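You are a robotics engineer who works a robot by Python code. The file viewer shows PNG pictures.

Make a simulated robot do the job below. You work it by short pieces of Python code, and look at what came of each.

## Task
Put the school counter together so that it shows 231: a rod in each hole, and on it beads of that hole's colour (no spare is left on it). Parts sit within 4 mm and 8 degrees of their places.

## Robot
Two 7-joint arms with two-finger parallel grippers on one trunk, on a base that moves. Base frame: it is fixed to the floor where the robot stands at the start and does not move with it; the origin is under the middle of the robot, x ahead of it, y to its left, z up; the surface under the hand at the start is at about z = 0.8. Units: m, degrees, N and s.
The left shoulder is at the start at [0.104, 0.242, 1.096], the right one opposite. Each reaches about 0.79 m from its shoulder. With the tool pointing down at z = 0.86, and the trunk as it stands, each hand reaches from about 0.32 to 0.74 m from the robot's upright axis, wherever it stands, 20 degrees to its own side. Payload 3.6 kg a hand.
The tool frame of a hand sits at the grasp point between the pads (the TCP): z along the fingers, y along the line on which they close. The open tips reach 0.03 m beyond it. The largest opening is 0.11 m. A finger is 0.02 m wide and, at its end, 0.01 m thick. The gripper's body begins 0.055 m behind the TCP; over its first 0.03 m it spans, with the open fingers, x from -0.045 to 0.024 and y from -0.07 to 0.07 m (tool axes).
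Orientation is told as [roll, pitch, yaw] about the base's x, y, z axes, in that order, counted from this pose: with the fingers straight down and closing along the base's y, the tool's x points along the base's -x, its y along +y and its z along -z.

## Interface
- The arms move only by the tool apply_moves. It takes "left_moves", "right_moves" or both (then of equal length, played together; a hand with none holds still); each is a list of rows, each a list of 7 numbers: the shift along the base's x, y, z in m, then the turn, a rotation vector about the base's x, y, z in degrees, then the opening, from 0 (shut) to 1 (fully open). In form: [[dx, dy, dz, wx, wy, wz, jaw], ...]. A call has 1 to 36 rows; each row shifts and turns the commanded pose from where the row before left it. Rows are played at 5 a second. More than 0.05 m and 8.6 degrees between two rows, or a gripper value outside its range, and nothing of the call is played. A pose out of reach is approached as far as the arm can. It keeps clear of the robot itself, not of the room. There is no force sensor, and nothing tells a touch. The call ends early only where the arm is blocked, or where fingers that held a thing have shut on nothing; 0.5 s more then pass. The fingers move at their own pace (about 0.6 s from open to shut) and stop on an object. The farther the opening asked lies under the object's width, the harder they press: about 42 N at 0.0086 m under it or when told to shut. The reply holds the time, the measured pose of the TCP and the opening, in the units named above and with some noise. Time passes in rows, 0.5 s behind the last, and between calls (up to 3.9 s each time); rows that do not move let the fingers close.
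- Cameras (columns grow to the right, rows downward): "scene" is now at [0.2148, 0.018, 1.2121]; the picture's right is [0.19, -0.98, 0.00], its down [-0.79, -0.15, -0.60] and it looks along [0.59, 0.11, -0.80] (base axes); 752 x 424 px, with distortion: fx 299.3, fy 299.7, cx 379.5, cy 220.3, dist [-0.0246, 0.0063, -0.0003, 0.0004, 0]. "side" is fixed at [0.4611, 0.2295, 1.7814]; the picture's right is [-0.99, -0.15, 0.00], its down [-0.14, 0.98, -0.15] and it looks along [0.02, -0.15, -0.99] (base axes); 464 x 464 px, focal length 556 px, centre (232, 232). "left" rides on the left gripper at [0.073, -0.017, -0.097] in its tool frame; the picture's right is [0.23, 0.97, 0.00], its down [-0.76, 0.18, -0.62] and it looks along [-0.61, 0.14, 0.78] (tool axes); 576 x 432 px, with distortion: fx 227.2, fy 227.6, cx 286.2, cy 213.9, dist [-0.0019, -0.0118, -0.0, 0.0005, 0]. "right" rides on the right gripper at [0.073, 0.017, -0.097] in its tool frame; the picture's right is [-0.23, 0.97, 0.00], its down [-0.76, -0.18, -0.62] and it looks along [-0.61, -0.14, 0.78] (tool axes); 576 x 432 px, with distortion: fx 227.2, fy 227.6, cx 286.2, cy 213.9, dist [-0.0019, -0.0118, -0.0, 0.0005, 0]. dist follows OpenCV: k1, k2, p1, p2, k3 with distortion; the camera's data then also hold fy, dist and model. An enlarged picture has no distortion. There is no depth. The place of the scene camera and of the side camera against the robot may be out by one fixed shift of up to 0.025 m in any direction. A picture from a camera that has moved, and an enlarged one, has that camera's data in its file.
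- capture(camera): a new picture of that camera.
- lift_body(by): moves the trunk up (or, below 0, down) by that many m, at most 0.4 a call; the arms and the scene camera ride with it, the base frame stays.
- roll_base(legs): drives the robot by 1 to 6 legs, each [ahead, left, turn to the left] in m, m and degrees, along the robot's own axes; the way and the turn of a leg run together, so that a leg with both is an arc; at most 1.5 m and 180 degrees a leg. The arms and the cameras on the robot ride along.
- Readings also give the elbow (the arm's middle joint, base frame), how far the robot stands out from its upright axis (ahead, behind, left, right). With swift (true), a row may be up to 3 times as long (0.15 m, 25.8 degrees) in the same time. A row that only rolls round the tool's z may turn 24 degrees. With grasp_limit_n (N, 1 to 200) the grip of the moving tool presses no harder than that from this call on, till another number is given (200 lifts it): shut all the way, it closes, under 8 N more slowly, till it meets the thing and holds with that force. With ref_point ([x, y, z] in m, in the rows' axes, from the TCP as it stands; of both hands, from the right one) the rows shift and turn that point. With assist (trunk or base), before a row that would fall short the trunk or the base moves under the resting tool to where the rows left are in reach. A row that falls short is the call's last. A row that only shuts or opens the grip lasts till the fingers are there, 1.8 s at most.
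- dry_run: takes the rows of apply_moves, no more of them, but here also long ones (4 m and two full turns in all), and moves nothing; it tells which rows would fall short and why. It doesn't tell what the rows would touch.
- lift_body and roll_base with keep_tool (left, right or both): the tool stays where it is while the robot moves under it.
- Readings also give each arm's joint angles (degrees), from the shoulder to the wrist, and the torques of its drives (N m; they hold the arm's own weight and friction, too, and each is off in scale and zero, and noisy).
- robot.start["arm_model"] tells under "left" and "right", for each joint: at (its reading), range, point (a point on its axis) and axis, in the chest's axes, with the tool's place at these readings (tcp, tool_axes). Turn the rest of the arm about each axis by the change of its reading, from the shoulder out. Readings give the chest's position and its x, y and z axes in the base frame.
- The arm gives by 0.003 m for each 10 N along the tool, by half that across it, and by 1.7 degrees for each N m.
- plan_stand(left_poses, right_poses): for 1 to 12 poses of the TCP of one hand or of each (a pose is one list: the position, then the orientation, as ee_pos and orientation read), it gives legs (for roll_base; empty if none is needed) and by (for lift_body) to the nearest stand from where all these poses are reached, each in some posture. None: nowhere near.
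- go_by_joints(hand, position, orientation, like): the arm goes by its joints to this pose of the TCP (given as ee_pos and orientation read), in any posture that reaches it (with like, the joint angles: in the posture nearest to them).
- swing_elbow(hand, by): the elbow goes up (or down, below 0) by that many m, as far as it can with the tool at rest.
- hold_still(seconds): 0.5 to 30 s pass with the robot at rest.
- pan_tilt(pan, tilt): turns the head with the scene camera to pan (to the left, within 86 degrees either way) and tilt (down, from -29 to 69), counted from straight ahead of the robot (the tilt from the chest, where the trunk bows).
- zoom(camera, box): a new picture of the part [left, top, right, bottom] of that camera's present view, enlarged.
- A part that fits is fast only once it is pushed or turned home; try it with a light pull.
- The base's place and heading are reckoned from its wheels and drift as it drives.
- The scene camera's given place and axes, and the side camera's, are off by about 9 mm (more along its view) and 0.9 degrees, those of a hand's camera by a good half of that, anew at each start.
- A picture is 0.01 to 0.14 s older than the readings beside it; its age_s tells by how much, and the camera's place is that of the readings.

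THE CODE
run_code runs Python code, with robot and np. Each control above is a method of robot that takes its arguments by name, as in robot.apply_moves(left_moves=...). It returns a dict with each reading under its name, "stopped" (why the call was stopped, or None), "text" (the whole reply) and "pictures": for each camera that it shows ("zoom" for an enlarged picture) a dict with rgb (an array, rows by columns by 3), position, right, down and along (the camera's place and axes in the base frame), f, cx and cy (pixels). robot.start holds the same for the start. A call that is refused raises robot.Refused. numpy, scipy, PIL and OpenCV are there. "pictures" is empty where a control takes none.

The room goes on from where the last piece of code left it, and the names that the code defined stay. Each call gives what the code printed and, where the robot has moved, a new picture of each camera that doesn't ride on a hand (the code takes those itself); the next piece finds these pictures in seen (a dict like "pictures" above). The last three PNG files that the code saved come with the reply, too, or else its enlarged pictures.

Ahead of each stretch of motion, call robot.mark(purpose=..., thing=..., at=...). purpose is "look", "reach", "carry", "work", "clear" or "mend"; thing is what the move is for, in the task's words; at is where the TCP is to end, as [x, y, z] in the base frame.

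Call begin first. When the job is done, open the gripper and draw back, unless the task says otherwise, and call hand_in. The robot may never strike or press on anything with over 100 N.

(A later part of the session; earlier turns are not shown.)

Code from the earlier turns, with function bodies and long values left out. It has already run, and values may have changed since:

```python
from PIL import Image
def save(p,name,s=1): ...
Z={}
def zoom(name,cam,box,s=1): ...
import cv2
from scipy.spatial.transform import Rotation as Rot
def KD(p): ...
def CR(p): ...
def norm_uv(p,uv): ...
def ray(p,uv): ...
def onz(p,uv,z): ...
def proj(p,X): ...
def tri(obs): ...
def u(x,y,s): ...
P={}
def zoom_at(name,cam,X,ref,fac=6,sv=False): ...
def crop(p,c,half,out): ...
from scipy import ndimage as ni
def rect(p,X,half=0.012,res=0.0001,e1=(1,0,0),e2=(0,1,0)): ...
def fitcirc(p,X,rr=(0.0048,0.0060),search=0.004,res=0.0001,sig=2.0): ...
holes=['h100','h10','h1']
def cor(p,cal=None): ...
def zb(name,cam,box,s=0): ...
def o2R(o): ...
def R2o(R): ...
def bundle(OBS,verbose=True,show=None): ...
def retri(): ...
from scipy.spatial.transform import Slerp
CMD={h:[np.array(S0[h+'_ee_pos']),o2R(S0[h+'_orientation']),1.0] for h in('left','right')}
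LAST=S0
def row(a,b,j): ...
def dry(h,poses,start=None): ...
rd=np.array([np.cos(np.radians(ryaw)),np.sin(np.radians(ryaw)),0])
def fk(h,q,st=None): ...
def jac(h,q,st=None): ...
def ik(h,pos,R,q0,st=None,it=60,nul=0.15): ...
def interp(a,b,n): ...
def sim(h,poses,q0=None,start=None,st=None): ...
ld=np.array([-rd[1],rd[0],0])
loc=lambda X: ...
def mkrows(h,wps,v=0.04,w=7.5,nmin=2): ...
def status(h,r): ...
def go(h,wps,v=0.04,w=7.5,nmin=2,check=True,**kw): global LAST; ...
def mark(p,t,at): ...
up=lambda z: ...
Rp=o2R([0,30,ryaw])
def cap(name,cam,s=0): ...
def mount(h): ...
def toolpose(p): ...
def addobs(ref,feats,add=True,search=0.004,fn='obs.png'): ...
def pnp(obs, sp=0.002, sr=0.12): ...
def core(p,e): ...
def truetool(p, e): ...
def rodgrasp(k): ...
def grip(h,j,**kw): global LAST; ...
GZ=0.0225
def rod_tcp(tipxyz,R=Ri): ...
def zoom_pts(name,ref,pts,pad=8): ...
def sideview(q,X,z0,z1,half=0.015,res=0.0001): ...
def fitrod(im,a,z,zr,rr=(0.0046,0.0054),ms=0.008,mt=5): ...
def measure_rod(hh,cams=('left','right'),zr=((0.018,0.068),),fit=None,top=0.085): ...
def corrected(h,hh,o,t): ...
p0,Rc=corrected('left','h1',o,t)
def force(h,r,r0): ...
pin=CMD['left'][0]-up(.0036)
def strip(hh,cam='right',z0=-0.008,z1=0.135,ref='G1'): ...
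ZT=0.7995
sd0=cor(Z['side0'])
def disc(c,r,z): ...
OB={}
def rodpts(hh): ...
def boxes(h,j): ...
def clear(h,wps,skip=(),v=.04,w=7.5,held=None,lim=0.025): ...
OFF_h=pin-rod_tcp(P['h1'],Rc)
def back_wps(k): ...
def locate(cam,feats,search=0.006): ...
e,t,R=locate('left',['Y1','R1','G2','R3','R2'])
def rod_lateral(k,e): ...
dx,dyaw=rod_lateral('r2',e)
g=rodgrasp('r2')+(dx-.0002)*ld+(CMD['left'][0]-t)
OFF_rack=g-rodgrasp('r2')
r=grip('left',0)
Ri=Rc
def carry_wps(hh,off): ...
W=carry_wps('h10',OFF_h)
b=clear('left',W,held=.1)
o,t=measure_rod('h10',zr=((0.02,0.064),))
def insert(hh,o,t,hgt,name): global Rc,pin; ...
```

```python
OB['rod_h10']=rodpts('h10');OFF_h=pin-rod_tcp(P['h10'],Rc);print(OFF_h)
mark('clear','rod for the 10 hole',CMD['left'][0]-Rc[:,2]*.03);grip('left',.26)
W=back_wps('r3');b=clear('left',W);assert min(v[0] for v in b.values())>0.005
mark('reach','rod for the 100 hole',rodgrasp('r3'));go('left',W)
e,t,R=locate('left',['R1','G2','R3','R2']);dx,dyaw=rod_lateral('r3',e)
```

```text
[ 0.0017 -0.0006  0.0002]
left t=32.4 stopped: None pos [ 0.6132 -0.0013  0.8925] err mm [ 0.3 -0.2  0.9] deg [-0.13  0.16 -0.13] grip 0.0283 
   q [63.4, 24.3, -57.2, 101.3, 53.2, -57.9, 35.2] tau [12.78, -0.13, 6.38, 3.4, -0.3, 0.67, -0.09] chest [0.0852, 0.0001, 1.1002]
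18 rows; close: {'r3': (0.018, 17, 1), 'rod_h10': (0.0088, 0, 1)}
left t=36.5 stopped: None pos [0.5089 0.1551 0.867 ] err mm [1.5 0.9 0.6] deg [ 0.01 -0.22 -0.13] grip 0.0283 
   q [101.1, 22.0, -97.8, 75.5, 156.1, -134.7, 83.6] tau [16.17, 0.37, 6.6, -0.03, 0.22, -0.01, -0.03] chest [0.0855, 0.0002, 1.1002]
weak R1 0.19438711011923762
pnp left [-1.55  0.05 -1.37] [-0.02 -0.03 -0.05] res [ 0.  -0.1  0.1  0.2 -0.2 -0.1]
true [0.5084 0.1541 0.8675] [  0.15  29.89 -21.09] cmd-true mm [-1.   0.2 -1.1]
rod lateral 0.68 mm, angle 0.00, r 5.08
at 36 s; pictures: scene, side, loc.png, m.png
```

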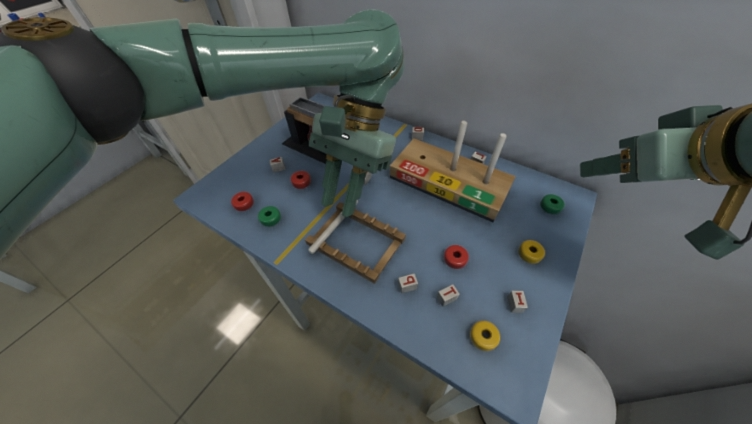

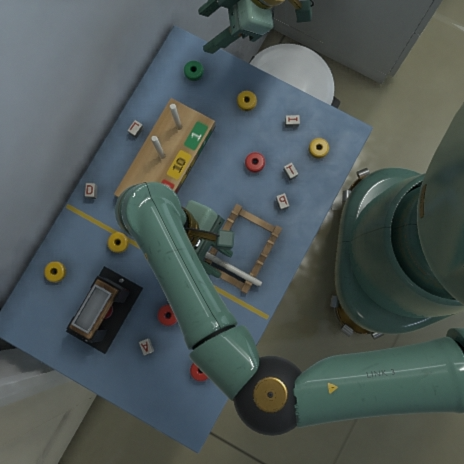

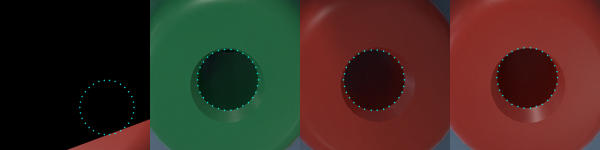

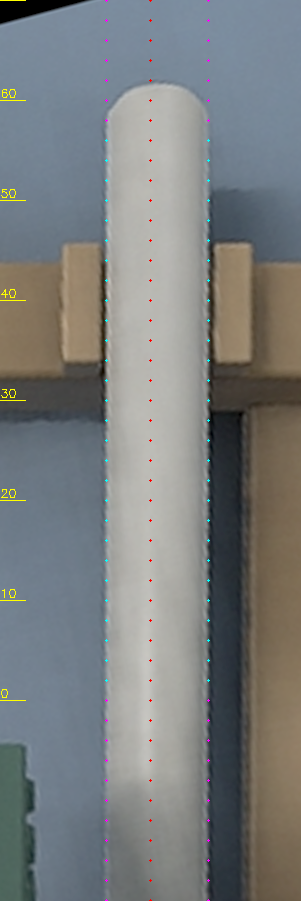

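```python
g=rodgrasp('r3')+0.6*((dx-.0002)*ld+(CMD['left'][0]-t))+0.4*OFF_rack
mark('reach','rod for the 100 hole',g)
go('left',[(g,Rp,0.24)],v=0.012);r=grip('left',0);del OB['r3']
assert 0.006<r['left_grip_width']<0.011
Ri=Rc
W=carry_wps('h100',OFF_h);b=clear('left',W,held=.1)
assert b['rod_h10'][0]>0.015
mark('carry','rod for the 100 hole',W[-1][0]-up(.032));go('left',W);print(LAST['left_elbow'])
o,t=measure_rod('h100',zr=((0.02,0.062),))
```

```text
left t=37.5 stopped: None pos [0.5064 0.1537 0.8364] err mm [ 0.3 -0.2  0.1] deg [-0.04  0.12 -0.13] grip 0.0256 
   q [95.5, 21.5, -94.9, 73.9, 150.7, -134.3, 82.7] tau [15.58, 1.06, 6.91, 0.37, 0.18, 0.02, -0.05] chest [0.0849, -0.0005, 1.1009]
left t=38.0 stopped: None pos [0.5084 0.1542 0.8358] err mm [ 2.3  0.3 -0.5] deg [-0.04  0.12 -0.13] grip 0.0086 
   q [95.6, 21.4, -94.9, 73.6, 150.9, -134.4, 82.6] tau [15.96, 0.72, 6.65, 0.32, 0.23, -0.04, -0.05] chest [0.0847, -0.0005, 1.1009]
18 rows; close: {'table': (0.0088, 0, 0)}
left t=42.0 stopped: None pos [0.6355 0.0552 0.9281] err mm [0.9 0.3 0. ] deg [-0.1   0.12  0.05] grip 0.0086 
   q [63.1, 28.4, -47.4, 101.6, 65.5, -62.8, 25.9] tau [13.15, 1.75, 6.44, 3.79, -0.17, 0.56, 0.0] chest [0.0859, -0.0011, 1.0992]
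[0.332, 0.373, 0.9243]
left hole shift [ 4.  -1.8  0. ] r 5.47 s 0.76 | rod off 0.81 mm lean -0.12 deg r 5.00 [-0.6159 -0.7879]
right hole shift [-1.3 -1.6  0. ] r 5.35 s 0.60 | rod off 0.53 mm lean -0.18 deg r 5.04 [ 0.7948 -0.6069]
offset at hole mm [-0.0722 -0.9671] lean deg [-0.069   0.2062]
at 42 s; pictures: scene, side, m.png
```

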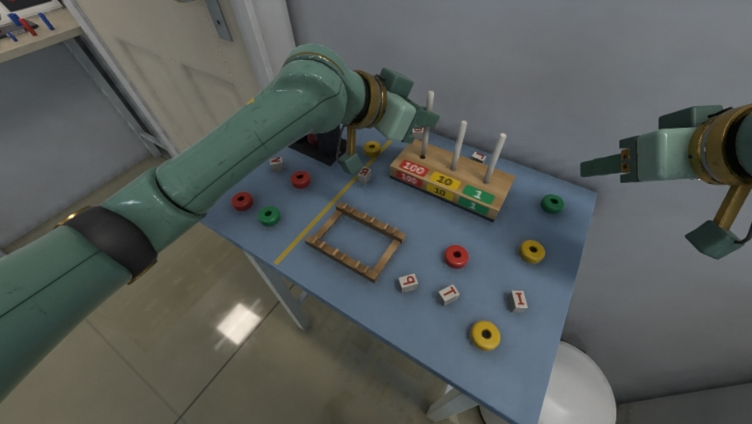

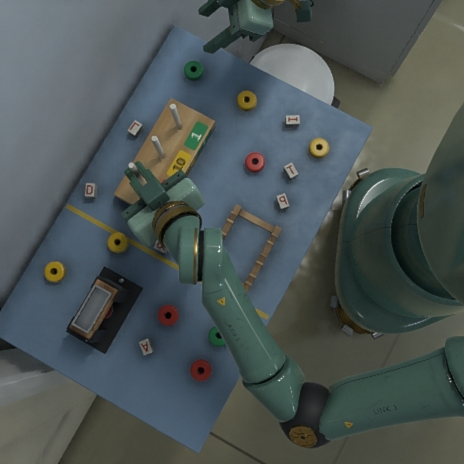

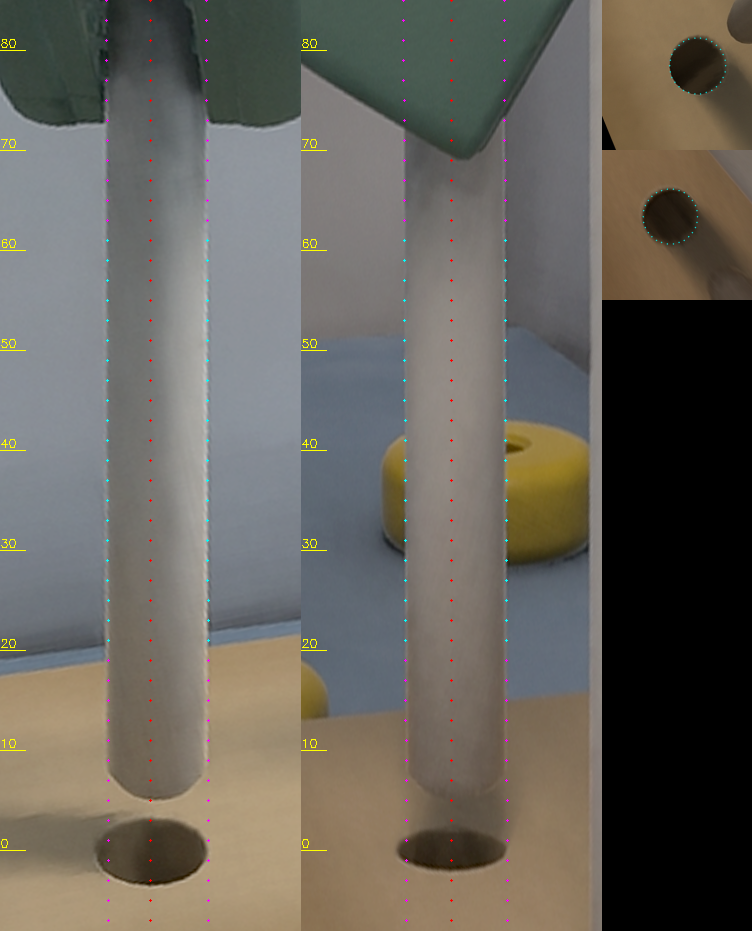

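```python
insert('h100',o,t,.0072,'rod for the 100 hole');print(LAST['left_elbow'])
# bead profile from the right camera, for the bead grasps
cap('cur','right');p=zoom_at('tmp','right',P['G1'],cor(Z['cur']));C,r,s,v=fitcirc(cor(p),P['G1']);print((C-P['G1'])*1000)
q=cor(p);q['position']=q['position']-(C-P['G1']);X=P['G1'].copy();X[2]=ZT
im,a,z,e1=sideview(q,X,-.02,.04,half=.025);Image.fromarray(im).save('a.png');print(q['position'],np.degrees(np.arctan2(q['position'][2]-X[2],np.linalg.norm((q['position']-X)[:2]))))
p=zoom_at('tmp','right',P['Y4'],cor(Z['cur']));q=cor(p);X=P['Y4'].copy();X[2]=ZT
im2,a,z,e1=sideview(q,X,-.02,.04,half=.025);Image.fromarray(np.hstack([im,im2])).save('a.png');print(np.degrees(np.arctan2(q['position'][2]-X[2],np.linalg.norm((q['position']-X)[:2]))))
```

```text
left t=43.9 stopped: None pos [0.6345 0.0543 0.897 ] err mm [-0.3 -1.2  4.6] deg [-0.55 -0.4   0.21] grip 0.0086 
   q [59.5, 28.2, -47.9, 99.7, 62.4, -57.7, 22.1] tau [7.68, 2.29, 2.54, 1.07, -0.09, -0.79, -0.06] chest [0.0846, -0.0007, 1.0991]
[-0.9  1.2 10.5]
  rod top 96.9, hole front rim -1.3, diff 98.2 finger below top 58.3
[0.3227, 0.3684, 0.9096]
[ 0.7   -0.225  0.   ]
[ 0.44   -0.2263  0.9655] 45.868388316375075
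16.65152239802306
at 44 s; pictures: scene, side, strip.png, a.png
```

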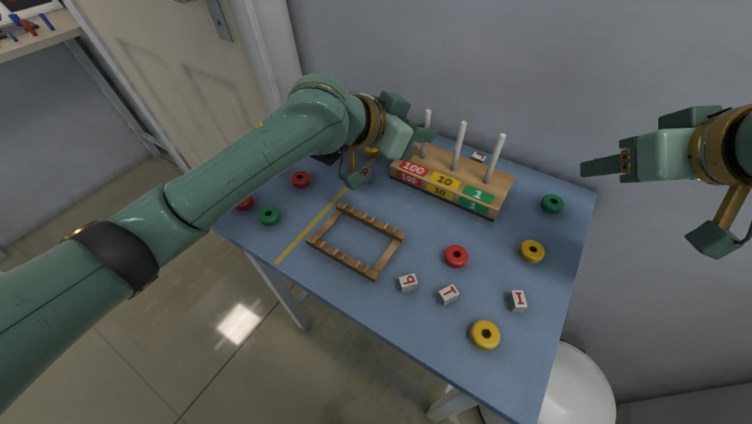

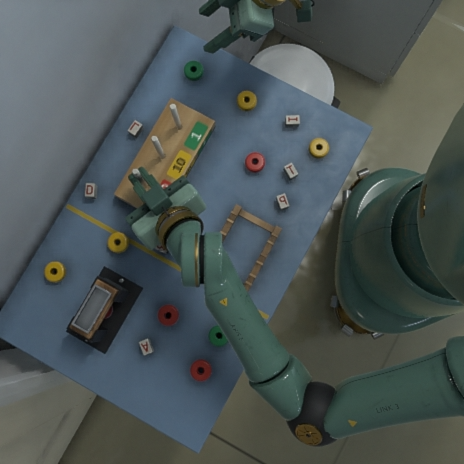

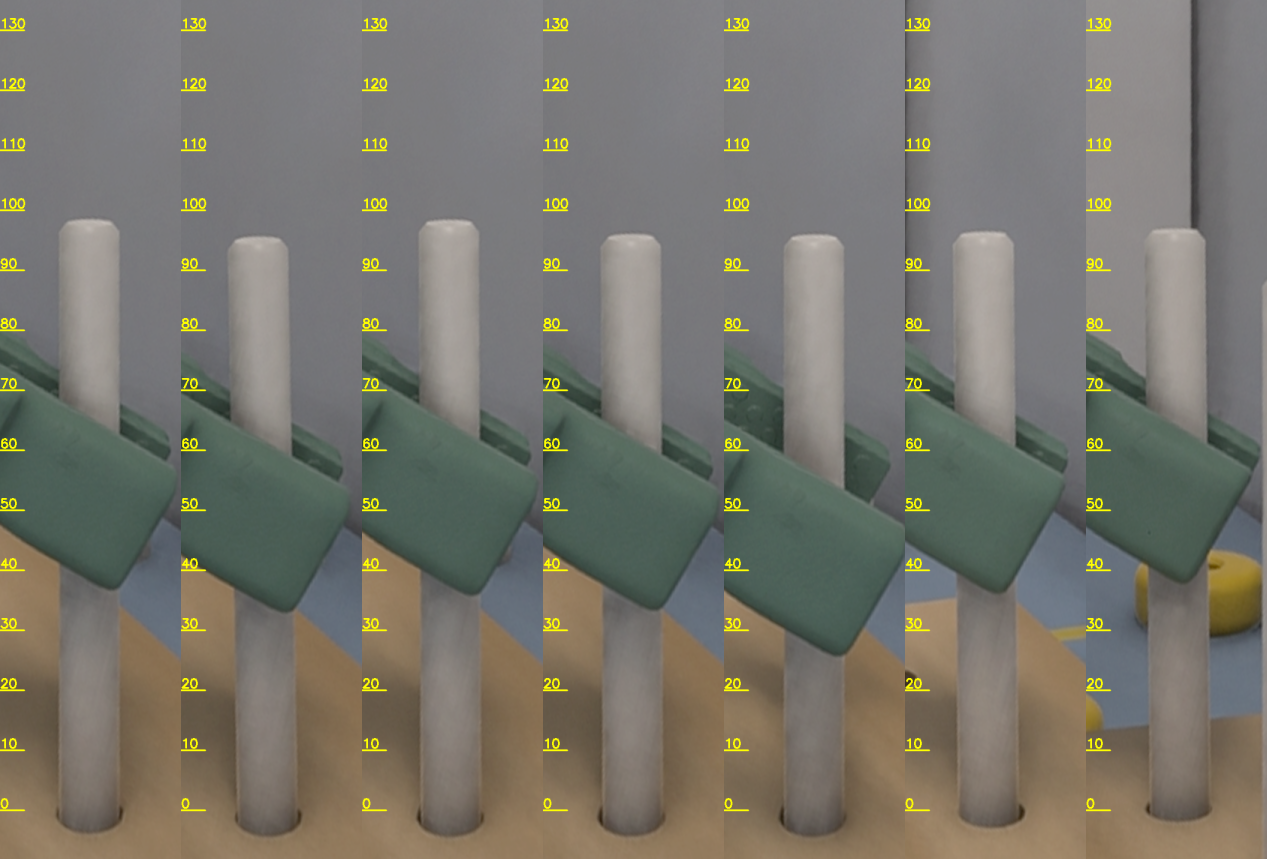

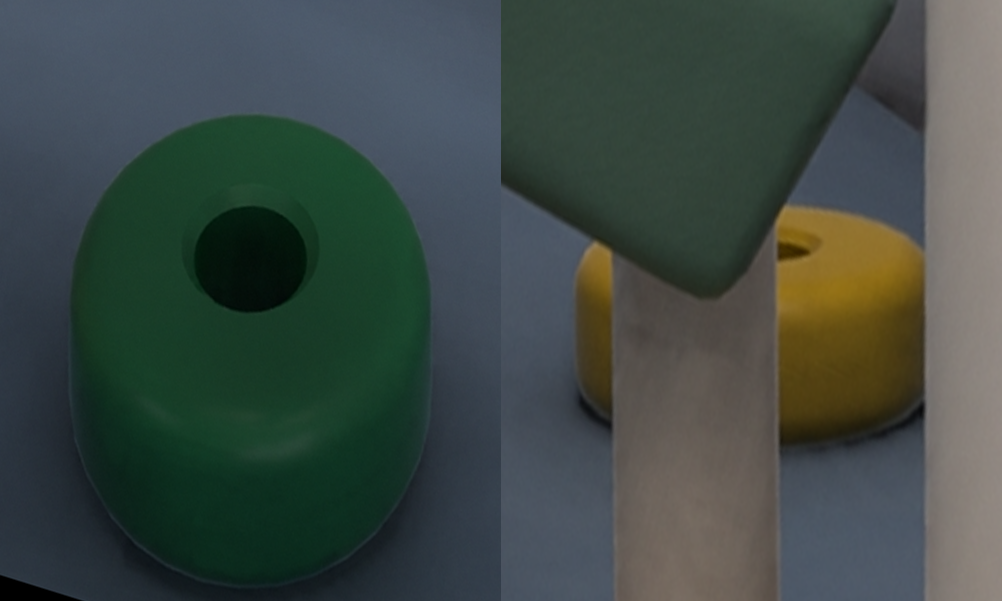

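```python
OB['rod_h100']=rodpts('h100')
X,r_=tri([(sd0,(114,292)),(cor(Z['scene0']),(318,117))]);print('press top',X,r_)
top=np.array([onz(sd0,uv,X[2]) for uv in [(98,277),(119,289),(90,341),(68,329),(94,308),(108,283),(83,303),(105,315)]]);OB['press']=np.vstack([top-up(d) for d in np.arange(0,X[2]-ZT,.01)]+[[onz(sd0,uv,ZT+.004) for uv in [(105,266),(143,288),(106,353),(124,320),(124,277)]]])
BH=0.0155
def beadpt(phi):
    f=np.radians(phi);fw=0.0025 if phi>25 else 0.008;uv=0.0052
    return np.array([.01-fw*np.cos(f)-uv*np.sin(f),0,.03+fw*np.sin(f)-uv*np.cos(f)])
def bead_pose(xy,zbot,phi,yaw):
    R=o2R([0,-phi,yaw]);return np.r_[xy[:2],zbot+BH/2]-R@beadpt(phi),R
mark('clear','rod for the 100 hole',CMD['left'][0]-Rc[:,2]*.03);grip('left',.26)
a=CMD['left'];gL,RL=bead_pose(P['R3'],ZT,15,-21)
W=[(a[0]-a[1][:,2]*.03,a[1],.26,.025),(np.array([.565,.15,.925]),o2R([0,-40,-35]),.4),(gL+up(.06),RL,.5)]
b=clear('left',W,lim=.04);assert min(v[0] for v in b.values())>0.005
mark('reach','red bead',gL);go('left',W)
e,t,R=locate('right',['G1','Y3'])
def rodline(cam,hh,zr=((.012,.088),),newcap=True):
    if newcap: cap('cur',cam)
    q=cor(zoom_pts('tmp','cur',[P[hh],P[hh]+up(.125)]));im,a,z,e1=sideview(q,P[hh].copy(),0,.125,half=.02);x,t,rr,v=fitrod(im,a,z,zr)
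    print(cam,hh,'rod: foot %.2f top %.2f lean %.2f r %.2f'%(x*1000,(x+t*.096)*1000,np.degrees(t),rr*1000));return dict(x=x,t=t,e1=e1,v=v,q=q)
RL_={(c,hh):rodline(c,hh) for c in('side','right') for hh in holes}
Image.fromarray(np.hstack([cv2.resize(d['v'],None,fx=.6,fy=.6,interpolation=cv2.INTER_AREA) for d in RL_.values()])).save('m.png')
```

```text
press top [0.6565 0.2336 0.8897] [np.float64(1.5), np.float64(1.5)]
left t=44.5 stopped: None pos [0.636  0.0548 0.893 ] err mm [ 1.2 -0.7  0.6] deg [-0.2   0.23 -0.03] grip 0.0283 
   q [59.5, 28.1, -48.2, 99.3, 62.5, -57.9, 22.1] tau [13.72, 1.16, 6.33, 3.98, -0.08, 0.58, -0.01] chest [0.0856, 0.0003, 1.0998]
11 rows; close: {'base': (0.0374, 0, 1), 'rod_h10': (0.0292, 0, 1), 'rod_h100': (0.0083, 0, 1)}
left t=47.1 stopped: None pos [0.5724 0.2588 0.8935] err mm [ 1.7 -1.1 -0.1] deg [ 0.05 -0.13  0.03] grip 0.0543 
   q [78.0, 49.1, -58.3, 102.2, 105.2, -110.6, 60.6] tau [12.75, 3.38, 7.63, 1.12, -0.06, 0.18, -0.07] chest [0.0858, 0.0004, 1.0999]
pnp right [-0.91 -0.03 -0.23] [ 0.01  0.01 -0.03] res [-0.  0.  0. -0.]
true [ 0.5542 -0.2138  0.94  ] [  0.   -39.85  14.87] cmd-true mm [ 0.8 -1.2  0. ]
side h100 rod: foot -0.09 top -0.30 lean -0.12 r 4.96
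side h10 rod: foot -0.13 top -0.34 lean -0.13 r 5.00
side h1 rod: foot -0.31 top -0.63 lean -0.19 r 4.96
right h100 rod: foot 0.24 top 0.24 lean 0.00 r 5.04
right h10 rod: foot -0.64 top -0.64 lean 0.00 r 5.04
right h1 rod: foot -0.31 top -0.10 lean 0.12 r 4.96
at 47 s; pictures: scene, side, loc.png, m.png
```

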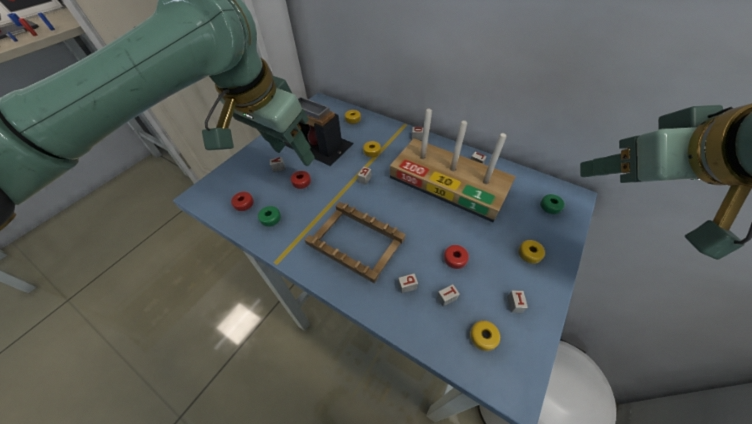

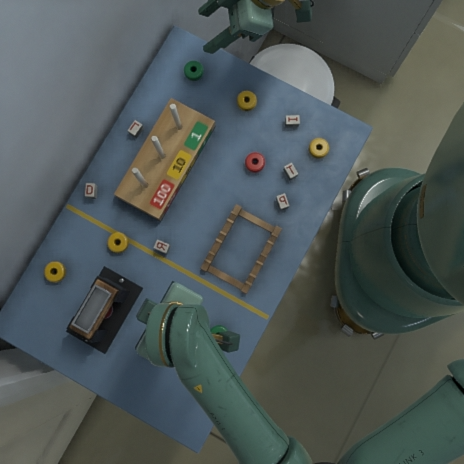

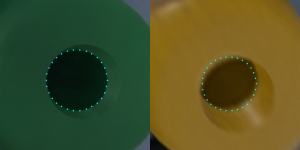

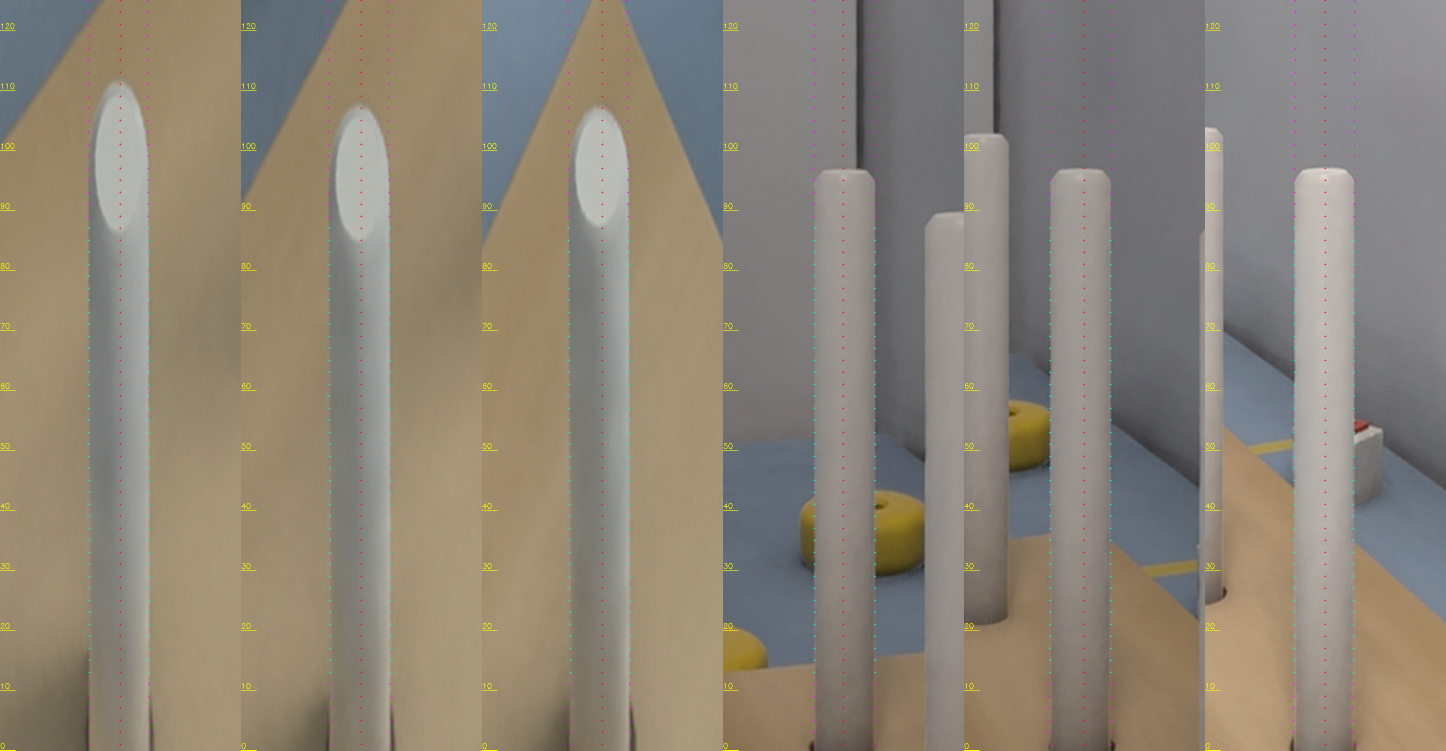

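```python
OFFR=CMD['right'][0]-t
g,R=bead_pose(P['G1'],ZT,35,10);g=g+OFFR
W=[(g+up(.025),R,.5),(g,R,.5,.012)];clear('right',W)
for hh in holes:
    q1,R1_=bead_pose(P[hh],P[hh][2]+.102,35,10);q2,_=bead_pose(P[hh],P[hh][2],35,10);dry('right',[(g,R),(q1,R1_),(q2,R1_)])
mark('reach','green bead',g);r0=LAST;r=go('right',W)
def bead_in_tool(h,phi,z=None,fn='b.png'):
    cap('cur',h);t,R=toolpose(Z['cur']);X=t+R@beadpt(phi)+up(BH/2-.0012)
    if z is not None: X[2]=z
    p=zoom_at('bz',h,X,cor(Z['cur']),fac=3.5);C,r,s,v=fitcirc(cor(p),X,rr=(.0052,.0060),search=.005)
    c=C-up(BH/2-.0012);print('bead in tool',(R.T@(c-t)*1000).round(1),'want',(beadpt(phi)*1000).round(1),'world diff',((c-t-R@beadpt(phi))*1000).round(1),'r %.2f s %.2f'%(r*1000,s))
    im=np.clip(255*(p['rgb']/255.)**.7,0,255).astype(np.uint8);im[:150,:150]=v
    cap('cs','scene');p2=zoom_at('bs','scene',c,cor(Z['cs']));im2=np.clip(255*(p2['rgb']/255.)**.7,0,255).astype(np.uint8);H=min(len(im),len(im2))
    Image.fromarray(np.hstack([im[:H],im2[:H]])).save(fn);return c-t-R@beadpt(phi)
d=bead_in_tool('right',35,P['G1'][2])
```

```text
5 rows; close: {'G1': (0.0083, 4, 0), 'table': (0.0026, 4, 1)}
every row is in reach
every row is in reach
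every row is in reach
right t=48.4 stopped: None pos [ 0.5854 -0.1933  0.836 ] err mm [-0.9 -0.9  3.6] deg [-0.13 -0.23 -0.12] grip 0.0548 
   q [104.0, 46.4, -110.1, 111.2, -150.4, 65.3, -125.6] tau [13.06, 0.02, 6.47, 0.81, -0.56, -0.27, 0.08] chest [0.0859, 0.0004, 1.0999]
bead in tool [ 6.7  2.1 27.4] want [ 5.   0.  27.2] world diff [-1.6  1.8 -1.2] r 5.10 s 0.52
at 48 s; pictures: scene, side, b.png
```

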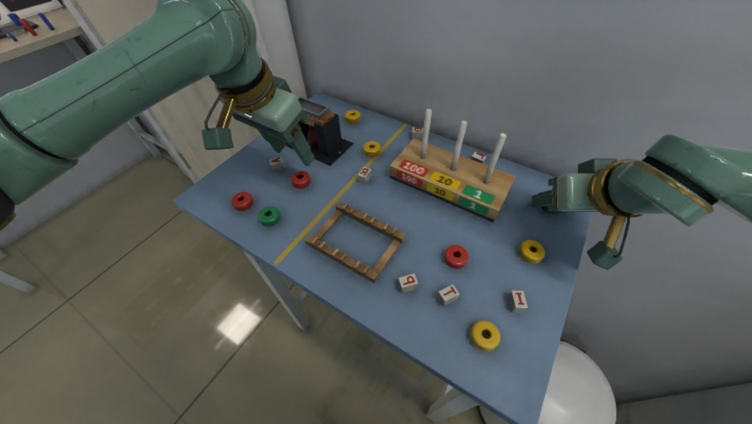

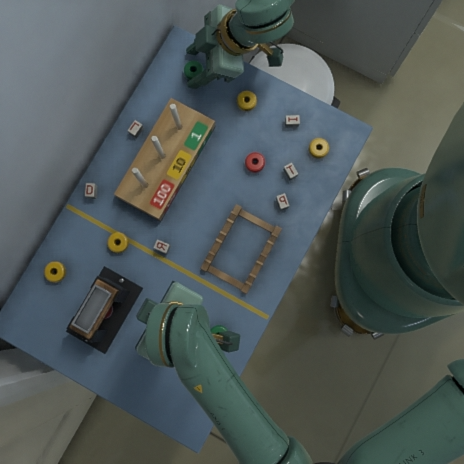

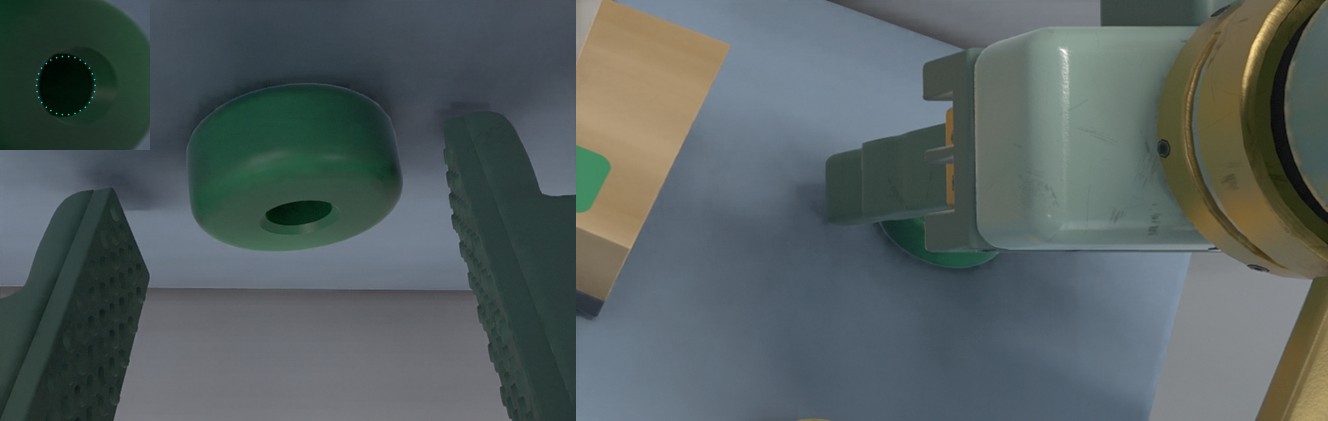

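```python
a=CMD['right'];go('right',[(a[0]+np.array([-.0005,.0015,-.0005]),a[1],.40)],nmin=1);r=grip('right',0)
assert 0.03<r['right_grip_width']<0.038
del OB['G1']
RH_=0.0965
def bead_carry(h,hh,phi,yaw,off,gap=.007):
    a=CMD[h];B0=a[0]+a[1]@beadpt(phi);end,R=bead_pose(P[hh],P[hh][2]+RH_+gap,phi,yaw);end=end+off;B1=end+R@beadpt(phi)
    s=Slerp([0,1],Rot.from_matrix([a[1],R]));W=[];L=np.linalg.norm((B1-B0)[:2])
    for f,fx,z in ((0.05,0.02,B0[2]+.035),(0.6,max(.25,1-.085/L),B1[2]-.005),(1,1-.018/L,B1[2]+.010)):
        Rr=s(f).as_matrix();B=B0+(B1-B0)*fx;B[2]=z;W.append((B-Rr@beadpt(phi),Rr,0))
    W.append((end,R,0,.012))
    rows=mkrows(h,W);t,Rr=a[:2];best={}
    for r_ in rows:
      for sub in range(4):
        t=t+np.array(r_[:3])/4;Rr=Rot.from_rotvec(np.array(r_[3:6])/4,degrees=True).as_matrix()@Rr;B=t+Rr@beadpt(phi)
        for k,pts in OB.items():
            x=pts-B;d=np.hypot(np.maximum(np.linalg.norm(x[:,:2],axis=1)-.018,0),np.maximum(np.abs(x[:,2])-.008,0)).min();best[k]=min(best.get(k,9),round(float(d),4))
    print('bead clearances',{k:v for k,v in best.items() if v<.03});b=clear(h,W,held=.33)
    assert min(best.values())>0.004 and min(v[0] for k,v in b.items() if k!='table')>0.006
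    return W
W=bead_carry('right','h1',35,10,np.array([.0005,0,0]))
mark('carry','green bead',W[-1][0]-up(.103));go('right',W)
def views(hh,cams,z0=.07,z1=.14):
    out={}
    for cam in cams:
        cap('cur',cam);q=cor(zoom_pts('v_'+cam,'cur',[P[hh]+up(z)+[x,y,0] for z in(z0,z1) for x in(-.02,.02) for y in (-.02,.02)],pad=2))
        im,a,z,e1=sideview(q,P[hh].copy(),z0,z1,half=.03);v=np.clip(255*(im/255.)**.7,0,255).astype(np.uint8)
        for j in range(0,len(z),20): cv2.circle(v,(300,j),1,(255,0,0),-1)
        for zz in np.arange(z0,z[0],.01): j=int(round((z[0]-zz)/.0001));cv2.line(v,(0,j),(25,j),(255,255,0),1);cv2.putText(v,str(int(round(zz*1000))),(0,j-3),0,.4,(255,255,0))
        out[cam]=v
    Image.fromarray(np.hstack(list(out.values()))).save('v.png')
views('h1',['right','scene','left'])
cap('cur','side');zoom_at('a','side',P['h1']+up(.11),cor(Z['cur']),sv=1.5);
```

```text
right t=49.1 stopped: None pos [ 0.5852 -0.1924  0.8353] err mm [-0.6 -1.5  3.4] deg [-0.14 -0.13  0.09] grip 0.0439 
   q [103.9, 46.0, -110.1, 111.1, -150.5, 65.4, -125.4] tau [13.06, 0.31, 6.7, 0.6, -0.46, -0.24, 0.06] chest [0.0859, 0.0004, 1.0999]
right t=49.9 stopped: None pos [ 0.5853 -0.1924  0.8354] err mm [-0.5 -1.5  3.5] deg [-0.14 -0.13  0.09] grip 0.0339 
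   q [103.9, 46.0, -110.1, 111.1, -150.4, 65.3, -125.4] tau [12.43, 0.08, 6.17, 0.5, -0.37, -0.17, 0.06] chest [0.0859, 0.0004, 1.0999]
bead clearances {'rod_h1': 0.0072}
9 rows; close: {'rod_h1': (0.0167, 8, 0), 'table': (0.007, 0, 0)}
right t=52.0 stopped: None pos [ 0.5923 -0.0724  0.9726] err mm [-0.3 -0.   3.5] deg [-0.14 -0.13  0.09] grip 0.0339 
   q [119.3, 27.5, -102.8, 105.6, -135.6, 81.7, -128.8] tau [13.96, 0.34, 6.94, -1.27, -0.55, -0.32, 0.09] chest [0.086, 0.0004, 1.0999]
at 52 s; pictures: scene, side, v.png, a.png
```

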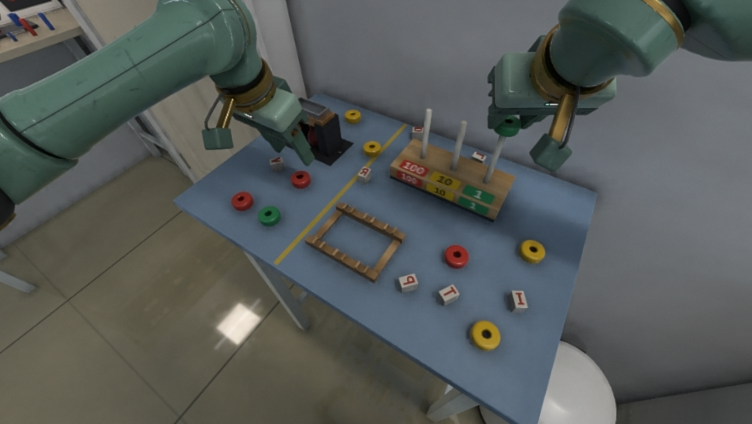

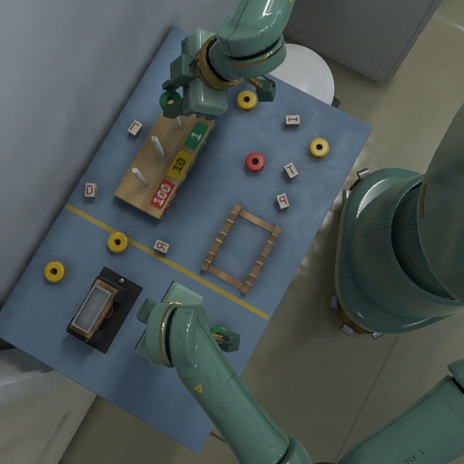

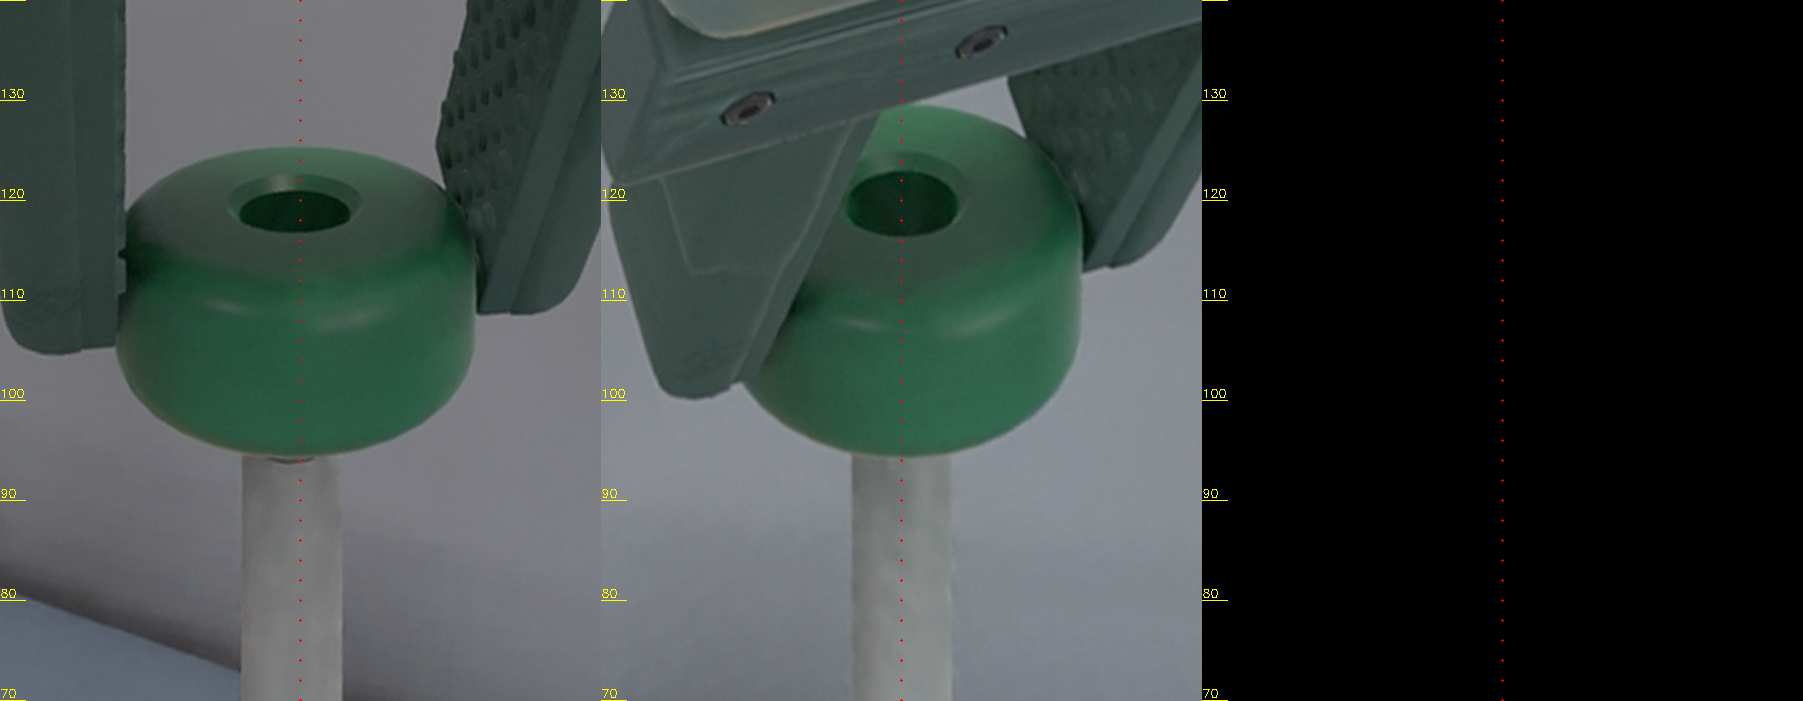

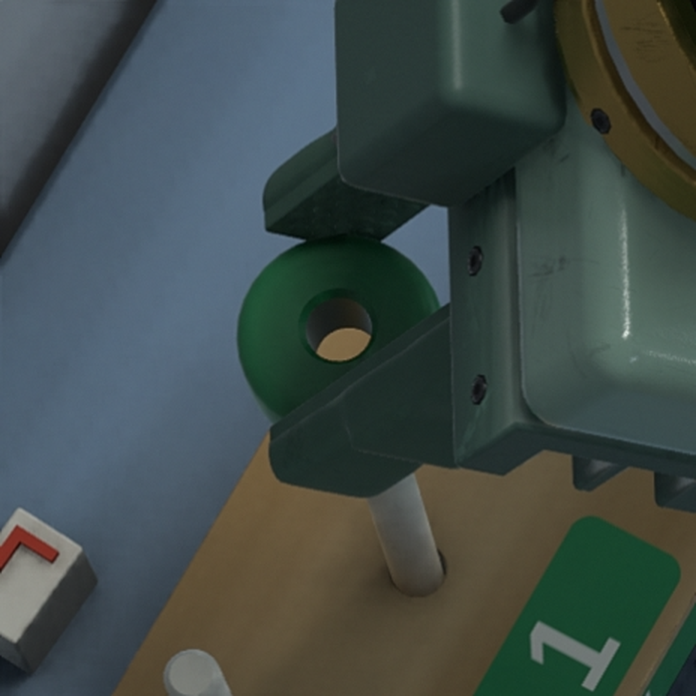

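```python
def fitbore(q,X,search=0.006,res=.0001):
    # X: centre of the bead's top face; joint fit of chamfer rim and bore
    im,n=rect(q,X,0.009+search+.004,res);f=ni.gaussian_filter(np.sqrt(im.astype(float)+5),(1.8,1.8,0));gy,gx=np.gradient(f,axis=(0,1))
    d=X-q['position'];sh=-d[:2]/abs(d[2])*.0012/res
    th=np.linspace(0,2*np.pi,80,endpoint=False);c,s=np.cos(th),np.sin(th)
    ri,ro=.0056/res,.00685/res;pi_=np.c_[sh[0]+ri*c,sh[1]+ri*s];vis=np.linalg.norm(pi_,axis=1)<ro-1
    pts=np.vstack([pi_[vis],np.c_[ro*c,ro*s]]);nc=np.r_[c[vis],c];ns=np.r_[s[vis],s]
    def sc(x,y):
        xx=n+x[...,None]+pts[:,0];yy=n+y[...,None]+pts[:,1]
        v=sum((ni.map_coordinates(gx[...,k],[yy,xx],order=1)*nc+ni.map_coordinates(gy[...,k],[yy,xx],order=1)*ns)**2 for k in range(3));return (v**.25).mean(-1)
    m=search/res;a,b=np.meshgrid(np.arange(-m,m+1,1.5),np.arange(-m,m+1,1.5));i=np.argmax(sc(a,b));x,y=a.flat[i],b.flat[i]
    dd=np.arange(-2,2.1,.25);a,b=np.meshgrid(x+dd,y+dd);S=sc(a,b);i=np.argmax(S);x,y=a.flat[i],b.flat[i]
    v=np.clip(255*(im/255.)**.6,0,255).astype(np.uint8)
    for p_ in pts[::3]: cv2.circle(v,(int(round(n+x+p_[0])),int(round(n+y+p_[1]))),1,(0,255,255),-1)
    return X+np.array([x,y,0])*res,S.max(),v
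def measure_bead(h,hh,cams=None,gap=.007,zlo=.03):
    cams=cams or ['side',h];E=[];xs=[];vs=[];rv=[];rays=[]
    for cam in cams:
        cap('cur',cam);X=P[hh]+up(RH_+gap+BH);q=cor(zoom_at('tmpb',cam,X,cor(Z['cur'])));C,s,v=fitbore(q,X);vs.append(v);rays.append((q,proj(q,C)[0]))
        if cam=='side': L=RL_[cam,hh]
        else: L=rodline(cam,hh,zr=((max(zlo,.05),.085),),newcap=False);rv.append(cv2.resize(L['v'][:760],None,fx=.5,fy=.5,interpolation=cv2.INTER_AREA))
        x=(C-P[hh])@L['e1']-(L['x']+L['t']*.096);print(cam,'bead - rod top: %.2f mm along'%(x*1000),L['e1'][:2],'score %.2f'%s,'bore',((C-X)*1000).round(1));E.append(L['e1'][:2]);xs.append(x)
    o=np.linalg.lstsq(np.array(E),xs,rcond=None)[0];X3,rr=tri(rays);hb=X3[2]-BH-P[hh][2]
    print('offset mm',o*1000,'bead bottom above base %.1f'%(hb*1000),'tri',((X3-P[hh])*1000).round(1))
    Image.fromarray(np.hstack([v[:380] for v in vs+rv])).save('m.png');return o,hb
o,hb=measure_bead('right','h1',['side','right','scene'])
```

```text
side bead - rod top: -0.42 mm along [-0.9092 -0.4164] score 0.64 bore [ 1.7 -1.1  0. ]
right h1 rod: foot -0.84 top -0.84 lean 0.00 r 5.04
right bead - rod top: 0.26 mm along [ 0.0229 -0.9997] score 0.72 bore [2.  0.6 0. ]
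scene h1 rod: foot -0.00 top -0.00 lean 0.00 r 5.00
scene bead - rod top: 0.06 mm along [-0.2641 -0.9645] score 0.61 bore [ 2.5 -0.8  0. ]
offset mm [ 0.576  -0.2371] bead bottom above base 104.2 tri [  1.3  -0.2 119.7]
at 52 s; pictures: m.png
```

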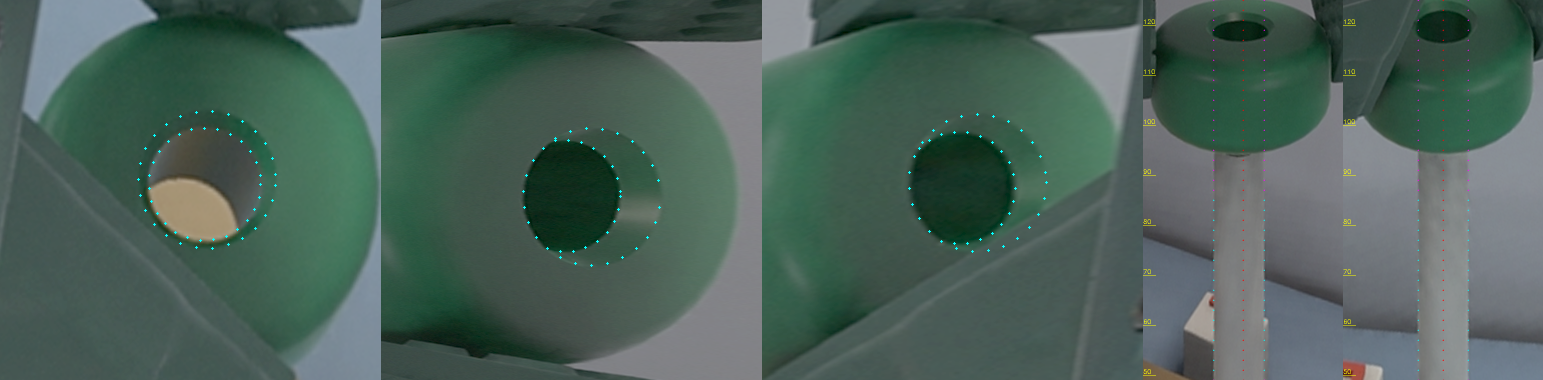

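```python
r0=LAST;a=CMD['right'];pb=a[0]-np.r_[o,hb];Rb=a[1]
mark('carry','green bead',pb)
r=go('right',[(pb+up(.099),Rb,0,.004),(pb+up(.092),Rb,0,.004),(pb+up(.075),Rb,0,.008)]);print(force('right',r,r0))
views('h1',['right','scene'],.05,.12)
```

```text
right t=53.5 stopped: None pos [ 0.5916 -0.0724  0.9407] err mm [-0.4 -0.3  0.8] deg [-0.14 -0.13  0.09] grip 0.0339 
   q [116.1, 27.4, -104.6, 106.1, -139.2, 79.6, -125.7] tau [14.39, 0.23, 6.84, -0.81, -0.55, -0.26, 0.06] chest [0.086, 0.0005, 1.0999]
[ 1.2  0.3 -0.7]
at 54 s; pictures: scene, side, v.png
```

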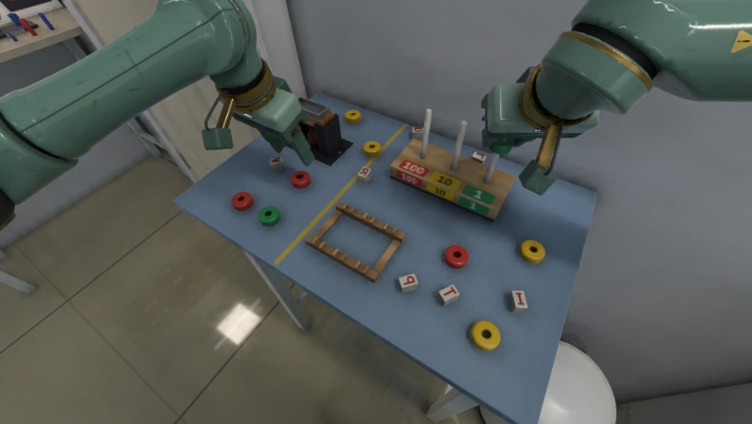

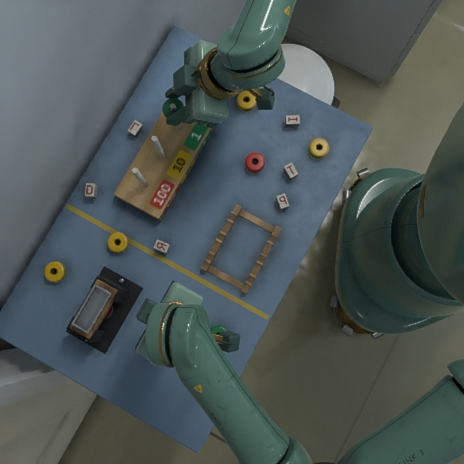

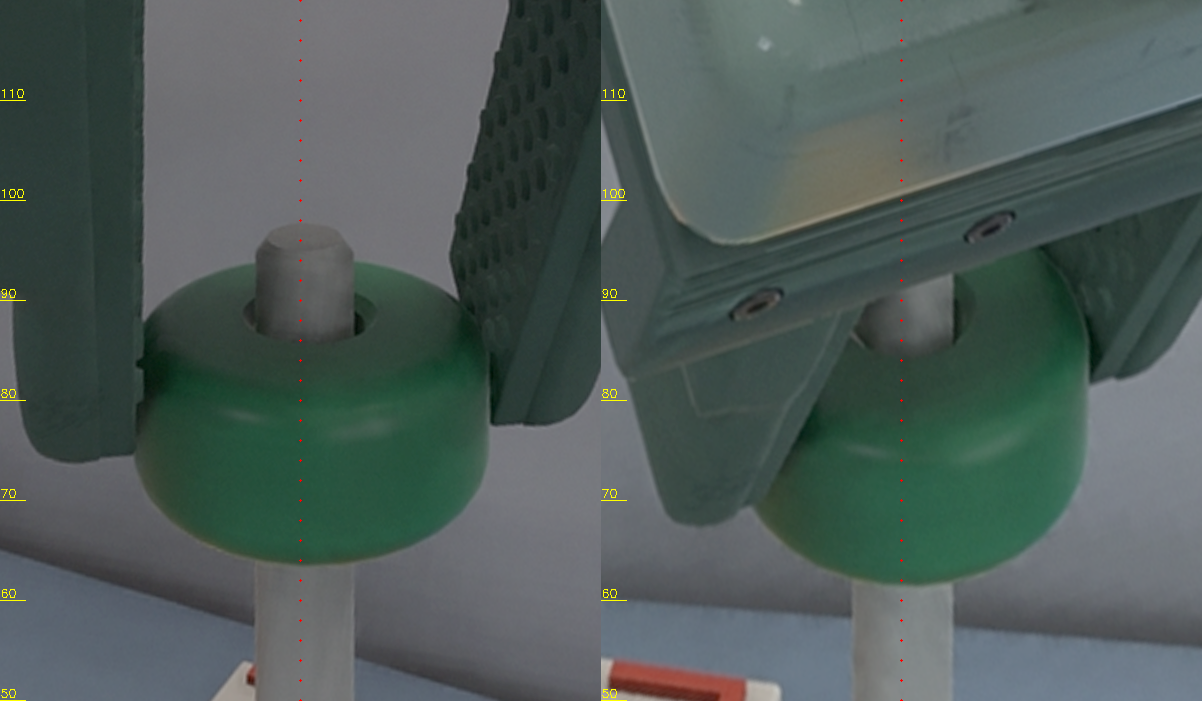

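```python
W=[(pb+[0,.0004,.015],Rb,0,.018),(pb+[0,.0004,.0015],Rb,0,.007)];b=clear('right',W,held=.31)
r=go('right',W);print(force('right',r,r0))
views('h1',['right','scene'],-.02,.05)
cap('cur','left',2);
```

```text
6 rows; close: {'base': (0.0035, 5, 1), 'rod_h1': (0.0077, 5, 4), 'rod_h10': (0.0235, 2, 0)}
right t=55.1 stopped: None pos [ 0.5932 -0.0726  0.8684] err mm [ 1.2 -0.9  2. ] deg [-0.14 -0.13  0.09] grip 0.0339 
   q [108.2, 26.2, -108.4, 104.4, -147.6, 74.8, -119.5] tau [14.66, -0.22, 6.39, 0.17, -0.5, -0.05, 0.1] chest [0.0858, 0.0005, 1.0999]
[ 4.   1.1 -2.2]
at 55 s; pictures: scene, side, v.png, cur.png
```

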